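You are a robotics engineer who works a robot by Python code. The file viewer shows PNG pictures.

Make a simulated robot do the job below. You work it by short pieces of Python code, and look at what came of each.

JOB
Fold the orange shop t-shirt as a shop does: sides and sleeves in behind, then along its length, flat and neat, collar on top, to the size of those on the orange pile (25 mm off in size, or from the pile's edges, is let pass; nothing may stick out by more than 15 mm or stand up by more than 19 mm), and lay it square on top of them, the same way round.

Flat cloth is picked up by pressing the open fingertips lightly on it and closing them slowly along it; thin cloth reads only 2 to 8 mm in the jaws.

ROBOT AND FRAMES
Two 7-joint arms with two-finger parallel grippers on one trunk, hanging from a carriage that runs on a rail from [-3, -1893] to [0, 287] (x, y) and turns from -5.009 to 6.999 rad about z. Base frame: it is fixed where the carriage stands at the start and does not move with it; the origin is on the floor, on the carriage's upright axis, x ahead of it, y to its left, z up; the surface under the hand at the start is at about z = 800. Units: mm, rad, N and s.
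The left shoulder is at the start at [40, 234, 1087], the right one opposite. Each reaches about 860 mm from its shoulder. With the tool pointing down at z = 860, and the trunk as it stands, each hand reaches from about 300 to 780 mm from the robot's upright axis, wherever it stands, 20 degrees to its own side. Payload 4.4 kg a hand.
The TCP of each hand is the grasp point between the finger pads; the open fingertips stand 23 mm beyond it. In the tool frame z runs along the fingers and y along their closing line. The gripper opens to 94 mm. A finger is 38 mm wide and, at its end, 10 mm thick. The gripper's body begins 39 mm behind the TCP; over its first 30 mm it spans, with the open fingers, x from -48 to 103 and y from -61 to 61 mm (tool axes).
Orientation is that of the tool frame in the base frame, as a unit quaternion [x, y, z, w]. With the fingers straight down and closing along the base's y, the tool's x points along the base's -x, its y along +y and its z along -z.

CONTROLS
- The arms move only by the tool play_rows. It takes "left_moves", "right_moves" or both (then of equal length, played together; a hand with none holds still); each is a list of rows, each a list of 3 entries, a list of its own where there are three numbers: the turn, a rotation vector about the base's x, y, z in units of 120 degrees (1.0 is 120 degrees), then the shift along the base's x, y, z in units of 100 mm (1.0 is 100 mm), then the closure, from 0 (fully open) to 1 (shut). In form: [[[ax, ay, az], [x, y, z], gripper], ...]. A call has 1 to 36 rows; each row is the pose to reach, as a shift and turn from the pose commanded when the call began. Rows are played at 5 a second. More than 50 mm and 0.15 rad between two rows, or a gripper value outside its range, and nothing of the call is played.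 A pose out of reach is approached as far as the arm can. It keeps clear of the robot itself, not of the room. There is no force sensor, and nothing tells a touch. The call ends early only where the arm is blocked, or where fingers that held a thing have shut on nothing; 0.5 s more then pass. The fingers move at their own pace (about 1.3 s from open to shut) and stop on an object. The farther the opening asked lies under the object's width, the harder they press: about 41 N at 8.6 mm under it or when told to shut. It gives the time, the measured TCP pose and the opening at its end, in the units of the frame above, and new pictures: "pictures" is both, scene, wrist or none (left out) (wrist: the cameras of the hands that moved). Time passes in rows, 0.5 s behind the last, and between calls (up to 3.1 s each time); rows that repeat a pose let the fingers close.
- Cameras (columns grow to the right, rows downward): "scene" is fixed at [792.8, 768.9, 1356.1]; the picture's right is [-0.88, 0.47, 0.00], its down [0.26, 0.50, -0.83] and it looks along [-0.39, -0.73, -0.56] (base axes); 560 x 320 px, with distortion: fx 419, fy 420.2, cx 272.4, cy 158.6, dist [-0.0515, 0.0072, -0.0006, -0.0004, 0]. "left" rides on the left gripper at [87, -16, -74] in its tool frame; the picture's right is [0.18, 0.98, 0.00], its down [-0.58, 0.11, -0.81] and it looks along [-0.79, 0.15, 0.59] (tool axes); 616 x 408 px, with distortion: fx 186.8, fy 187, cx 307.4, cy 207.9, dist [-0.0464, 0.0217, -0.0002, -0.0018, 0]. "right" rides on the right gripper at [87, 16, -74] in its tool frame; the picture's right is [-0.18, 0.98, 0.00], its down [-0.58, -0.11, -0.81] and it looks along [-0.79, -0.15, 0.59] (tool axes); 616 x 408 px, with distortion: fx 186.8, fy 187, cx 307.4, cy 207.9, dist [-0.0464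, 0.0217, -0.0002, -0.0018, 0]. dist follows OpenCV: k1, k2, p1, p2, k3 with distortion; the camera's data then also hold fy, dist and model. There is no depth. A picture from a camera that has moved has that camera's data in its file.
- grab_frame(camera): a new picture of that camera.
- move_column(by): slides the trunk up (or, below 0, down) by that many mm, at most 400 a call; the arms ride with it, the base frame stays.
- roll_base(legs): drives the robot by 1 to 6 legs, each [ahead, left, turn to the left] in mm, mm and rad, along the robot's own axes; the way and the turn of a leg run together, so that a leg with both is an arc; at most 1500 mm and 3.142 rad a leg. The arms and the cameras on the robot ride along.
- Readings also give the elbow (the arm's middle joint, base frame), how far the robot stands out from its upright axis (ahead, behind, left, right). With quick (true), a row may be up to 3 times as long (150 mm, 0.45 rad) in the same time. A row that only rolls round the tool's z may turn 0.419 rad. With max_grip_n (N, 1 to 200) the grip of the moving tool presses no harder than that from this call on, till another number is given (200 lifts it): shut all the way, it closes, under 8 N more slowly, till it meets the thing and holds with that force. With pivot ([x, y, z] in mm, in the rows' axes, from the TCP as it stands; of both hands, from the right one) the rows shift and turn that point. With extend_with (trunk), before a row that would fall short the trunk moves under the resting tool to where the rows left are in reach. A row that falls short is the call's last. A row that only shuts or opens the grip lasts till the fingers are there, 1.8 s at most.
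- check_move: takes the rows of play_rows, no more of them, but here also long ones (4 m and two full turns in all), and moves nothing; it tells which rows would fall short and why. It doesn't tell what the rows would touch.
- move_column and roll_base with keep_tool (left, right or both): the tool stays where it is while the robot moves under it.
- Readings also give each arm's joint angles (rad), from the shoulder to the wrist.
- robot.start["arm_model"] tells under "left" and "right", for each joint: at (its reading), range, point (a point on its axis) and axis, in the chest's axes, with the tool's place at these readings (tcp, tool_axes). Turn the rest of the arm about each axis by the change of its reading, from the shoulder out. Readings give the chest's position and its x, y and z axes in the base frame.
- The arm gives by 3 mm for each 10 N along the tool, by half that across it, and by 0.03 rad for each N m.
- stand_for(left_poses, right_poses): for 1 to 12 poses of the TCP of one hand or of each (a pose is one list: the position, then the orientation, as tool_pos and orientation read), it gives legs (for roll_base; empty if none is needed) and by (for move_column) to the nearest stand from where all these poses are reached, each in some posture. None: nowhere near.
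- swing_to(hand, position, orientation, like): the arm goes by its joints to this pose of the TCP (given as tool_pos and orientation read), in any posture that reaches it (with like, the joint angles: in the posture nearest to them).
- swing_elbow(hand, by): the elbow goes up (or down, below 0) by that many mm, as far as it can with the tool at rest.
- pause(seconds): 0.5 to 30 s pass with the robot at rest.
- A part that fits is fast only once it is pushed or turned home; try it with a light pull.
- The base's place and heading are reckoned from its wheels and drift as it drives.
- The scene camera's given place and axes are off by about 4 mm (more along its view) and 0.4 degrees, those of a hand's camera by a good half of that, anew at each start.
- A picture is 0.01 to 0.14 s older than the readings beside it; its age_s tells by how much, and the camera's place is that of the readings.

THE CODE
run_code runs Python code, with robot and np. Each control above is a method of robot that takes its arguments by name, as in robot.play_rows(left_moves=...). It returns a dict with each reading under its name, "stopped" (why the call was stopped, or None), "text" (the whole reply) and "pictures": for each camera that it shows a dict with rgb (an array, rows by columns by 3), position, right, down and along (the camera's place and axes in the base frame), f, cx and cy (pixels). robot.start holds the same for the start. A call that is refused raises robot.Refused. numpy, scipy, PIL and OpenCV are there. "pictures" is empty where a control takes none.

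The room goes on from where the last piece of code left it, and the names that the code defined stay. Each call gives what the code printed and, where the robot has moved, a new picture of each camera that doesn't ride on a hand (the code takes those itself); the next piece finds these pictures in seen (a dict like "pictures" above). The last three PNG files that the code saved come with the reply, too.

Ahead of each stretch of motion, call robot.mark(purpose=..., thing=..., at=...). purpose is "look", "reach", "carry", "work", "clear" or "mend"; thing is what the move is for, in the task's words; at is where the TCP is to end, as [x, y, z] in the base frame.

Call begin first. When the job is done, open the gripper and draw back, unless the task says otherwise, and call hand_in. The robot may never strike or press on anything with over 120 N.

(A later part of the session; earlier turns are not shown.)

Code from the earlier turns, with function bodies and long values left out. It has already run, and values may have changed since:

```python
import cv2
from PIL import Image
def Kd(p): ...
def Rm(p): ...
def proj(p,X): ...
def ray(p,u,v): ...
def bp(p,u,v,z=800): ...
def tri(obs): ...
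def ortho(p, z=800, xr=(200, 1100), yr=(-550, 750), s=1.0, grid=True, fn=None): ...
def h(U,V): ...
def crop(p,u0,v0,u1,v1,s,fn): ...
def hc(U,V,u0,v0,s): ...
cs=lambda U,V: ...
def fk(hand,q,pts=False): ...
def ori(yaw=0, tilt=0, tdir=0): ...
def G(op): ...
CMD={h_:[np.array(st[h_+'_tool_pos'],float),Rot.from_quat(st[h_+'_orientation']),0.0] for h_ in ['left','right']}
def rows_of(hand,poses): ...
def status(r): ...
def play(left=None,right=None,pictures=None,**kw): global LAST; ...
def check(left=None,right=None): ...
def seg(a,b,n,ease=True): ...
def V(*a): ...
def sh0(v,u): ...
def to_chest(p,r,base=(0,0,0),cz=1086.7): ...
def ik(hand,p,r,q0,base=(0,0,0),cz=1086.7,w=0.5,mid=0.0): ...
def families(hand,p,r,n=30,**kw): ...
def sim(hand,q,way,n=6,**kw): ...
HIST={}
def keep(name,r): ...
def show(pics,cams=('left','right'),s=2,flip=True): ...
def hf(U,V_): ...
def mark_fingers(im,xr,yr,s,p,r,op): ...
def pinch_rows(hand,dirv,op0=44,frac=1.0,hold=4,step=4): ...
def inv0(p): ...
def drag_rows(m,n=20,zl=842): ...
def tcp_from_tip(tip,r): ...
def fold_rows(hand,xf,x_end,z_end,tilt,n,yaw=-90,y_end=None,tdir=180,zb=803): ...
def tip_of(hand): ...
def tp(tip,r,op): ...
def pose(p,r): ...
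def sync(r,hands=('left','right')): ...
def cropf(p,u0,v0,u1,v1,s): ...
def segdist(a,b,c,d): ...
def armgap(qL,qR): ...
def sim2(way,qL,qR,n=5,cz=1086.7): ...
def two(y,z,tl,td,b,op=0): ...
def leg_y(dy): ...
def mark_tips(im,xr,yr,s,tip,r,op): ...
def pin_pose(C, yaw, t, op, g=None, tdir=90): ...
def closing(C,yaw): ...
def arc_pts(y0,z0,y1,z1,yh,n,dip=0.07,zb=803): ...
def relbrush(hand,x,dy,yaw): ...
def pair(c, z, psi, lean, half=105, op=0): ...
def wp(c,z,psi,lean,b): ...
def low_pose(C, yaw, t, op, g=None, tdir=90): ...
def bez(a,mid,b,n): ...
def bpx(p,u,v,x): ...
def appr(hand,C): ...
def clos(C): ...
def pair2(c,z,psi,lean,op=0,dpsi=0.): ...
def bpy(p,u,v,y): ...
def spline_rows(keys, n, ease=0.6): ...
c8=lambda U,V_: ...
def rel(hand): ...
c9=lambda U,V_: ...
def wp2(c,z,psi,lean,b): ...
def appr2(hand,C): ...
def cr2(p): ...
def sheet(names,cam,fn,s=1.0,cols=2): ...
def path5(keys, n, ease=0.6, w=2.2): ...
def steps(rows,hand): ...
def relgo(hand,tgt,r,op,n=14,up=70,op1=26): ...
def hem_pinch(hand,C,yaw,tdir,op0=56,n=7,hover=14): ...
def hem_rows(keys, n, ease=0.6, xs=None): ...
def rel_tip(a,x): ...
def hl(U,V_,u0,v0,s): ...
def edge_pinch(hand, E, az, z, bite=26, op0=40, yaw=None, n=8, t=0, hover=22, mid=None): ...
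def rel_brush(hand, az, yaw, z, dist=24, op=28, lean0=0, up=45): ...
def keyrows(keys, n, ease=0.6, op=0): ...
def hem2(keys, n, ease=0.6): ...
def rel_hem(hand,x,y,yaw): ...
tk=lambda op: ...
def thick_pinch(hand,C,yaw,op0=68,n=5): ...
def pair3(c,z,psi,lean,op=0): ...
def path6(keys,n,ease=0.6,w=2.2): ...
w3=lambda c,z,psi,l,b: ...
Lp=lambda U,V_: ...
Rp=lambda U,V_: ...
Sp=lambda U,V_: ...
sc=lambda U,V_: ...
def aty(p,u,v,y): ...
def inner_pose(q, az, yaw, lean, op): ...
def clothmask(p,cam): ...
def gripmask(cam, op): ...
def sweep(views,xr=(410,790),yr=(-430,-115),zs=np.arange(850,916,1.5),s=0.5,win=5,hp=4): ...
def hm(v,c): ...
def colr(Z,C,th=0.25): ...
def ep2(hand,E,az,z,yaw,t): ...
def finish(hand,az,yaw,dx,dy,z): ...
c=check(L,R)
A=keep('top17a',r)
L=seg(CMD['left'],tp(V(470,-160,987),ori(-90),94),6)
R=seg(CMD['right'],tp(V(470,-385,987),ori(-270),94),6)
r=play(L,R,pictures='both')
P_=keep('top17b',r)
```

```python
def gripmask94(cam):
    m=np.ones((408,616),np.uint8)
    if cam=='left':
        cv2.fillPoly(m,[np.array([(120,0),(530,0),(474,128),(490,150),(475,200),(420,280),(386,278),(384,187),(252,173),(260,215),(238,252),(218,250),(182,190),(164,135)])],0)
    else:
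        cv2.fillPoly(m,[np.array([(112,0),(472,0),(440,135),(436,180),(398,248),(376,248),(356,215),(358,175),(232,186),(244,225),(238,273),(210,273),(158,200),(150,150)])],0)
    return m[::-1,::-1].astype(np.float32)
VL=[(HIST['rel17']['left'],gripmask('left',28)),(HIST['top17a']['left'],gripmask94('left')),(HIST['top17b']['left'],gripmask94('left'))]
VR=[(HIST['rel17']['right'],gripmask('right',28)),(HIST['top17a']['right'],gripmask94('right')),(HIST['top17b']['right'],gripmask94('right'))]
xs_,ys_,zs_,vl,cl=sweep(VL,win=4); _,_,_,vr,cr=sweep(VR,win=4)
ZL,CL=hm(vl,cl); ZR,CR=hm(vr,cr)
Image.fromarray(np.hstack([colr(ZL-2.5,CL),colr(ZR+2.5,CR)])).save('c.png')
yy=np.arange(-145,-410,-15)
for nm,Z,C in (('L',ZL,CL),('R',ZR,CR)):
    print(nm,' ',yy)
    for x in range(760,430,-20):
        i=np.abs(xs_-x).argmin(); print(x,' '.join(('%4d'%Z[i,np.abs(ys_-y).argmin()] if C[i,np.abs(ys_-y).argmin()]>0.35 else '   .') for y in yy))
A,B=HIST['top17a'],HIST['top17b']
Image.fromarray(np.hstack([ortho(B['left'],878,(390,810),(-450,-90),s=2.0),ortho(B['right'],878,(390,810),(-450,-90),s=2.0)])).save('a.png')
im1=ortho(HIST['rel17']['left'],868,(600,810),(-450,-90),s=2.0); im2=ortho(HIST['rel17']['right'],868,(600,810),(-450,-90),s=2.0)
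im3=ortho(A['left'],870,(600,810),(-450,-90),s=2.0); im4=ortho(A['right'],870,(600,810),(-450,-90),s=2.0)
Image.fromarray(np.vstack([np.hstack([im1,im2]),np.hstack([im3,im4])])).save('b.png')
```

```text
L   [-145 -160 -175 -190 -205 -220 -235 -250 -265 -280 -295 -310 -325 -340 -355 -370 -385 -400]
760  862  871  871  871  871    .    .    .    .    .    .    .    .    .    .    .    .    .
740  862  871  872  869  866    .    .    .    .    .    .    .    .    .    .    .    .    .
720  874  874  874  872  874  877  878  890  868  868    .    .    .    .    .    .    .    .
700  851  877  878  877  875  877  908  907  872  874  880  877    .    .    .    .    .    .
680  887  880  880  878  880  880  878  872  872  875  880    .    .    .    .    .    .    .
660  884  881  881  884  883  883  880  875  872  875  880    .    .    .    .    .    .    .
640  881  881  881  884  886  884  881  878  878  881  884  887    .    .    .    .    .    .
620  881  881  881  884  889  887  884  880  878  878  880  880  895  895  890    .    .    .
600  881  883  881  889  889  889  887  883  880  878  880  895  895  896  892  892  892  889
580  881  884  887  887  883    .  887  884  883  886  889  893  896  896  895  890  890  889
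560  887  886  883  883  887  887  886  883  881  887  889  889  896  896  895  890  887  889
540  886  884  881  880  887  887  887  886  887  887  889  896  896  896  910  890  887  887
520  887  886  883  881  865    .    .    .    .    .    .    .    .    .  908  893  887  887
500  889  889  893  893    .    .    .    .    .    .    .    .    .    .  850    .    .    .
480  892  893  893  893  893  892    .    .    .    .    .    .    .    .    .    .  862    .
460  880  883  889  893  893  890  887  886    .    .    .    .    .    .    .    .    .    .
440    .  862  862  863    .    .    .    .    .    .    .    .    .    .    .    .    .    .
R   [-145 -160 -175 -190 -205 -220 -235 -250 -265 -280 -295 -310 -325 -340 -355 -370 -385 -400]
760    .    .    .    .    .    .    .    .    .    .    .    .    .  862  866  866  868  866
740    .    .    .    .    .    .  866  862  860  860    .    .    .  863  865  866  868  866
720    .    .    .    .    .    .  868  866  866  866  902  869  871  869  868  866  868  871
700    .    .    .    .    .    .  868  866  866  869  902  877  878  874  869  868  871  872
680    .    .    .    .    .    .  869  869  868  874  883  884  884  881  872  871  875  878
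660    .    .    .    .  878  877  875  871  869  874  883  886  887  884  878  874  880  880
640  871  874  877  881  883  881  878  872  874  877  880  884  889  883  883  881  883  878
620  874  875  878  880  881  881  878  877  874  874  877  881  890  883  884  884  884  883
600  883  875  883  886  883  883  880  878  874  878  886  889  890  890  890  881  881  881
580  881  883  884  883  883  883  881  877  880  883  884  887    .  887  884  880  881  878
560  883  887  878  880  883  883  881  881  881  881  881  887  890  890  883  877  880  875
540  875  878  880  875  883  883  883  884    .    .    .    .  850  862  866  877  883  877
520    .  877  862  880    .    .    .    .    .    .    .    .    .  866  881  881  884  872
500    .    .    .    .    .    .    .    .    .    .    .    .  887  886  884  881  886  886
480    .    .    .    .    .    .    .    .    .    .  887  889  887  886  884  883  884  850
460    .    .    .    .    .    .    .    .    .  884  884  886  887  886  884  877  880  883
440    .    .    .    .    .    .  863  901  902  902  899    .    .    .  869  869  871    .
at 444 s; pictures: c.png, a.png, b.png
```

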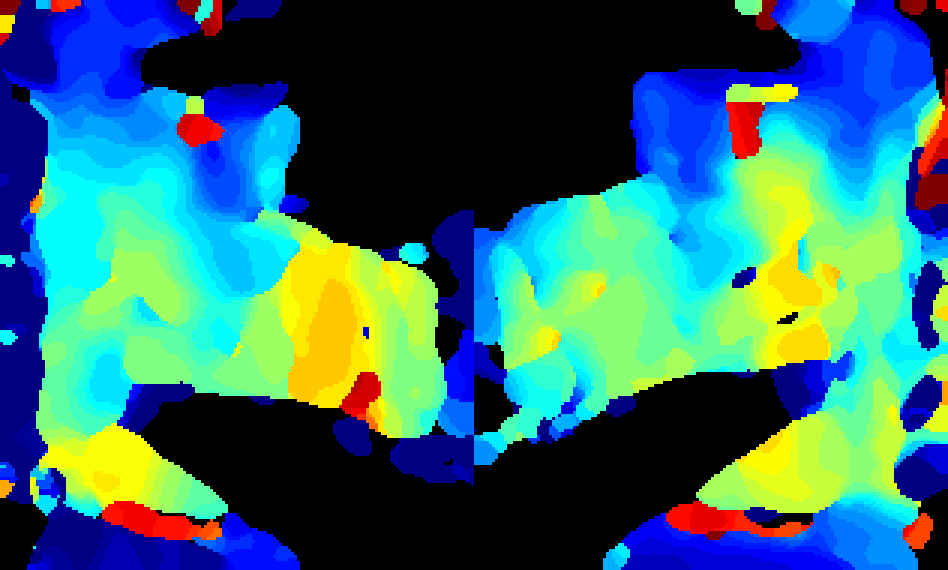

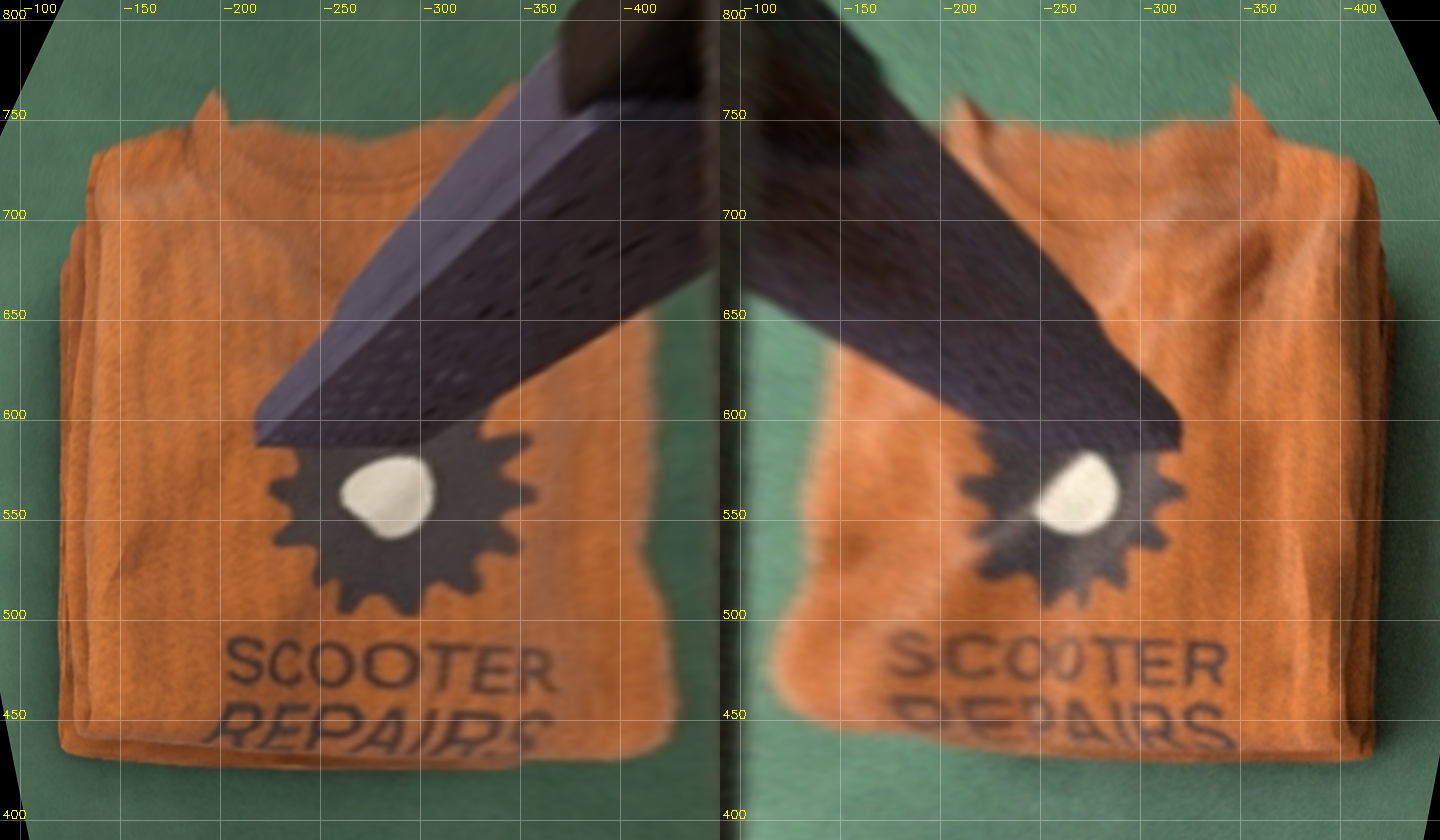

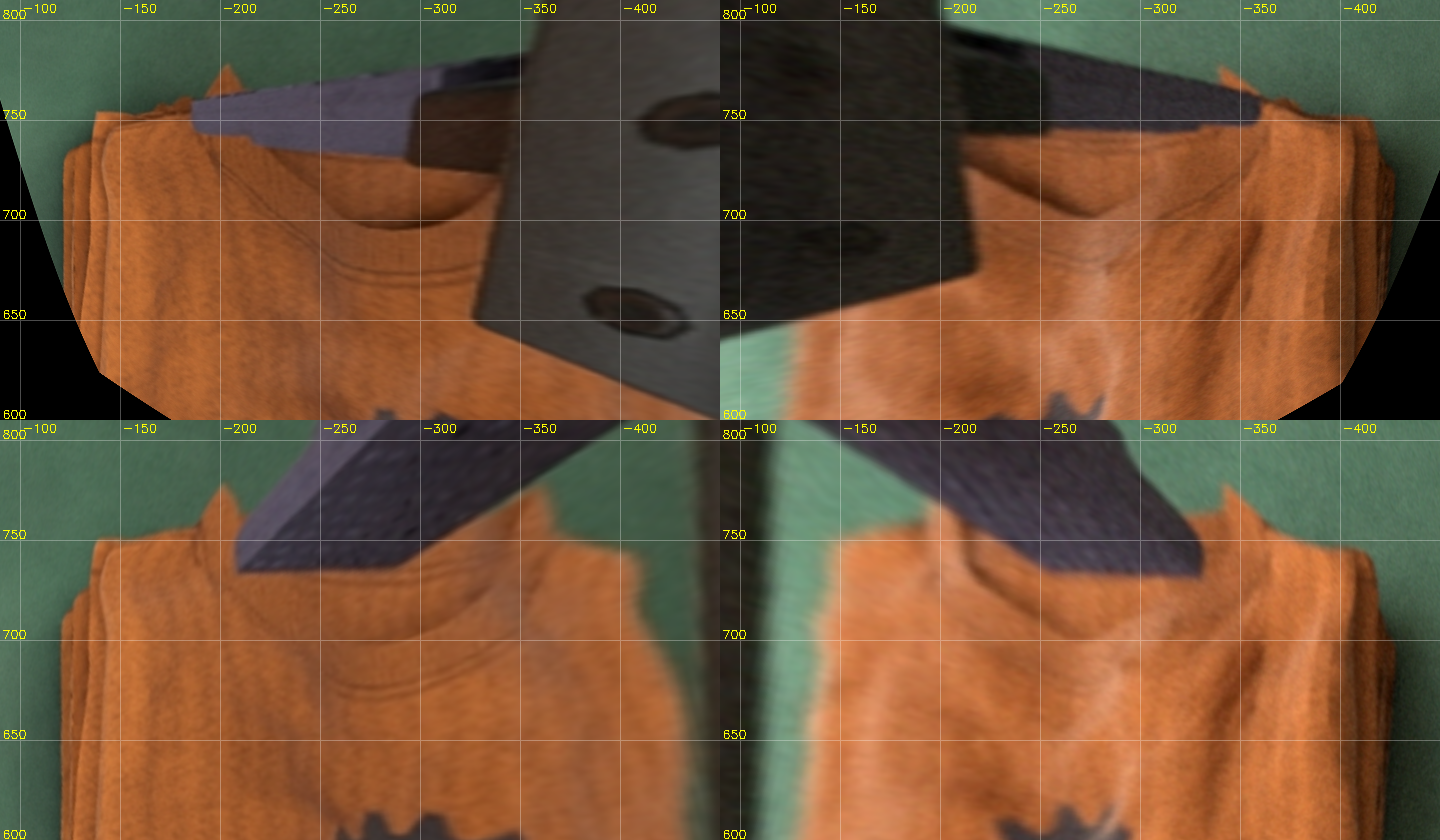

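```python
robot.mark(purpose='clear',thing='folded orange t-shirt on the pile',at=[410,-140,1060])
L=seg(CMD['left'],tp(V(410,-140,1037),ori(-90),94),5); R=seg(CMD['right'],tp(V(410,-405,1037),ori(-270),94),5)
c=check(L,R)
if 'every row' in c['text']:
    r=play(L,R,pictures='scene'); P_=keep('end',r)
    s0=robot.start['pictures']['scene']['rgb'] if 'pictures' in robot.start else robot.start['scene']['rgb']
    Image.fromarray(np.vstack([s0,P_['scene']['rgb']])).resize((1120,1280),Image.LANCZOS).save('a.png')
    crop(P_['scene'],75,20,255,160,8,'b.png')
```

```text
every row is in reach
wall 1.5
t 445.9 stopped None base [0.2, -276.1, -0.003] chest [-0.3, -272.1, 1090.4]
  left [ 410.6 -139.6 1059.8] err [ 0.6  0.4 -0.2] [-0.1  0.2  0.2] open 94.1 q [2.169, 0.665, -1.881, 2.096, 2.018, -1.414, -0.239] elb [306.0, 168.0, 1259.0]
  right [ 409.8 -404.8 1059.9] err [-0.2  0.2 -0.1] [0.1 0.2 0.1] open 93.6 q [2.382, 0.569, -2.147, 2.091, -0.995, 1.22, 2.78] elb [277.0, -688.0, 1318.0]
at 446 s; pictures: scene, a.png, b.png
```

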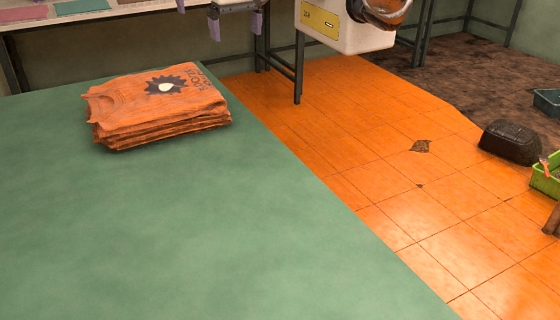

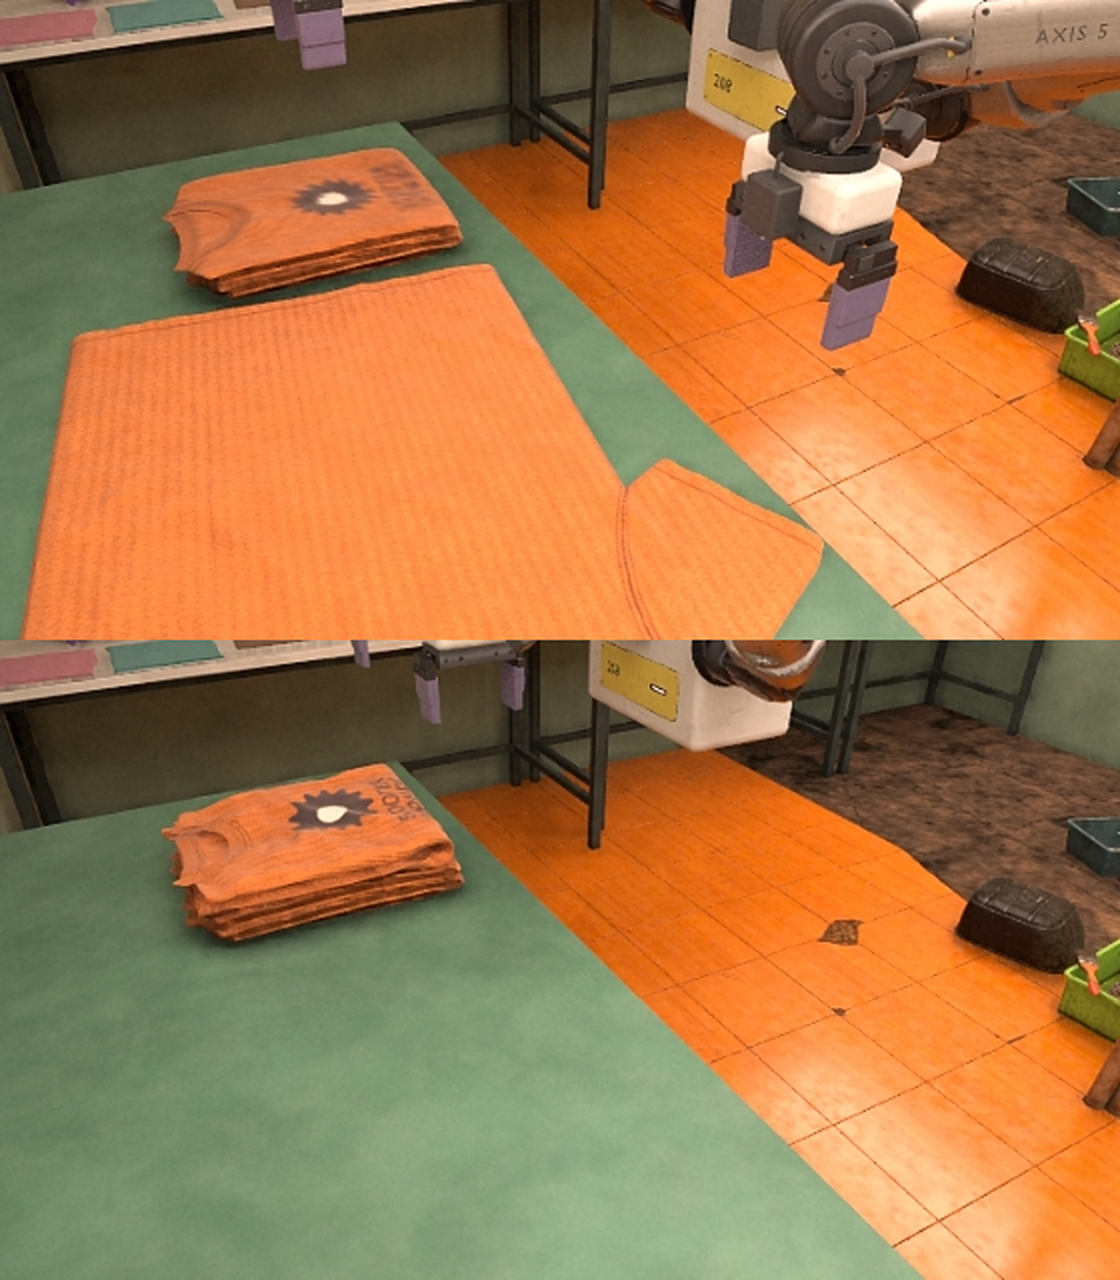

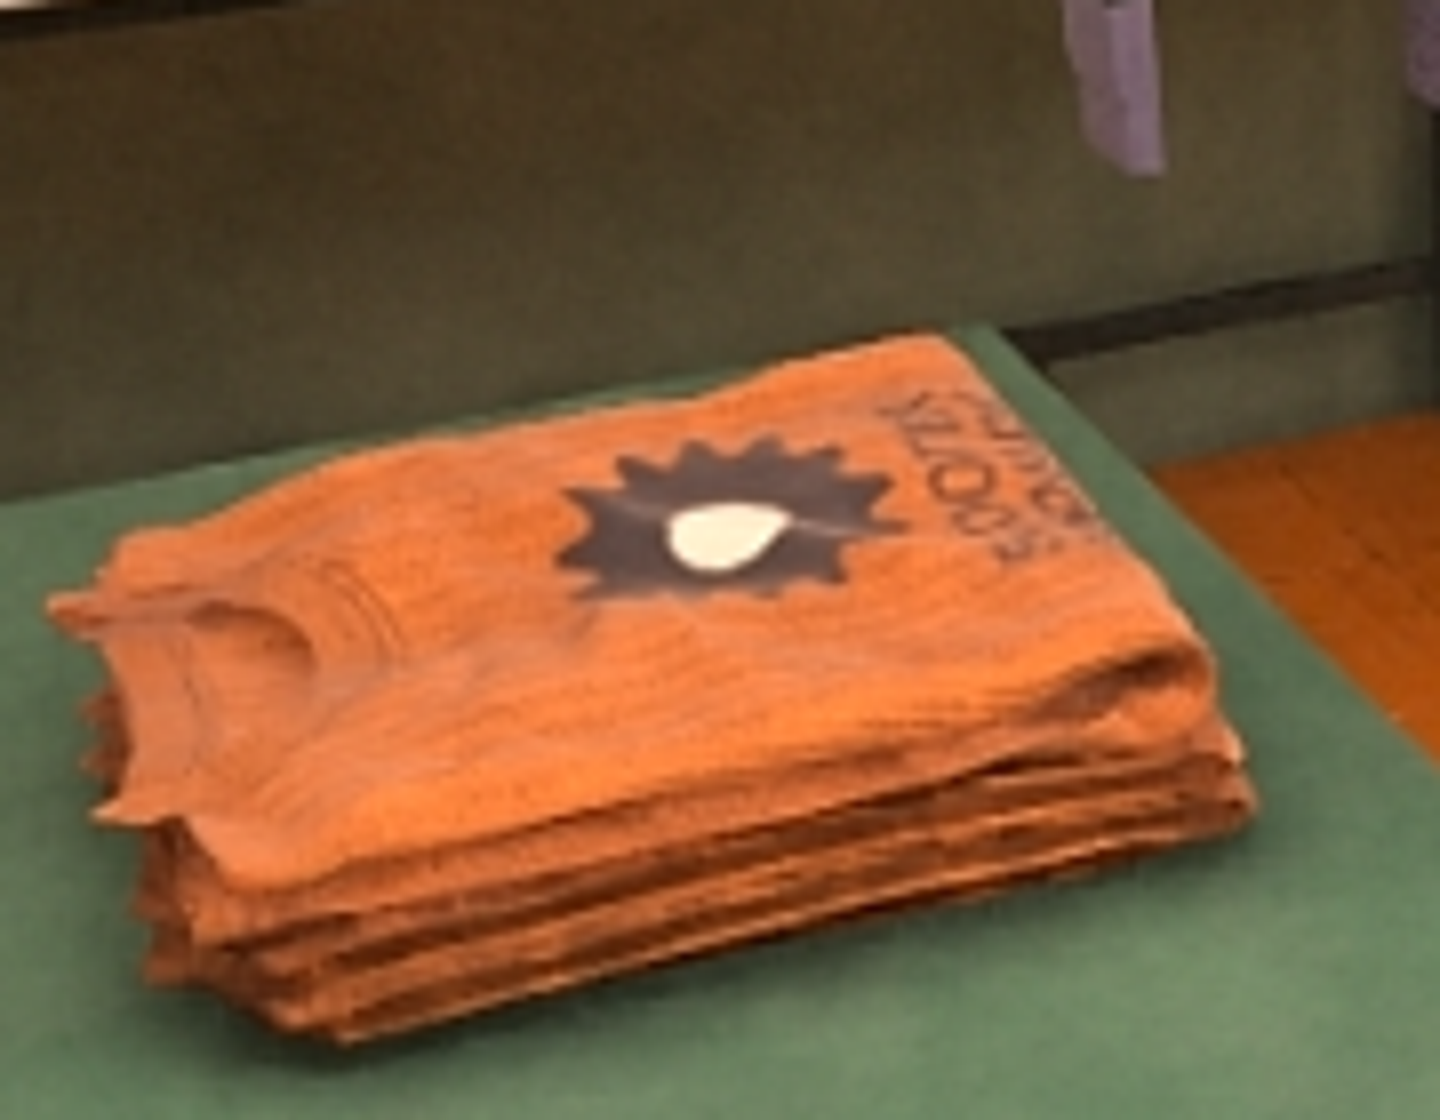

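Request:
hand_in()

```text
Handed in.
```

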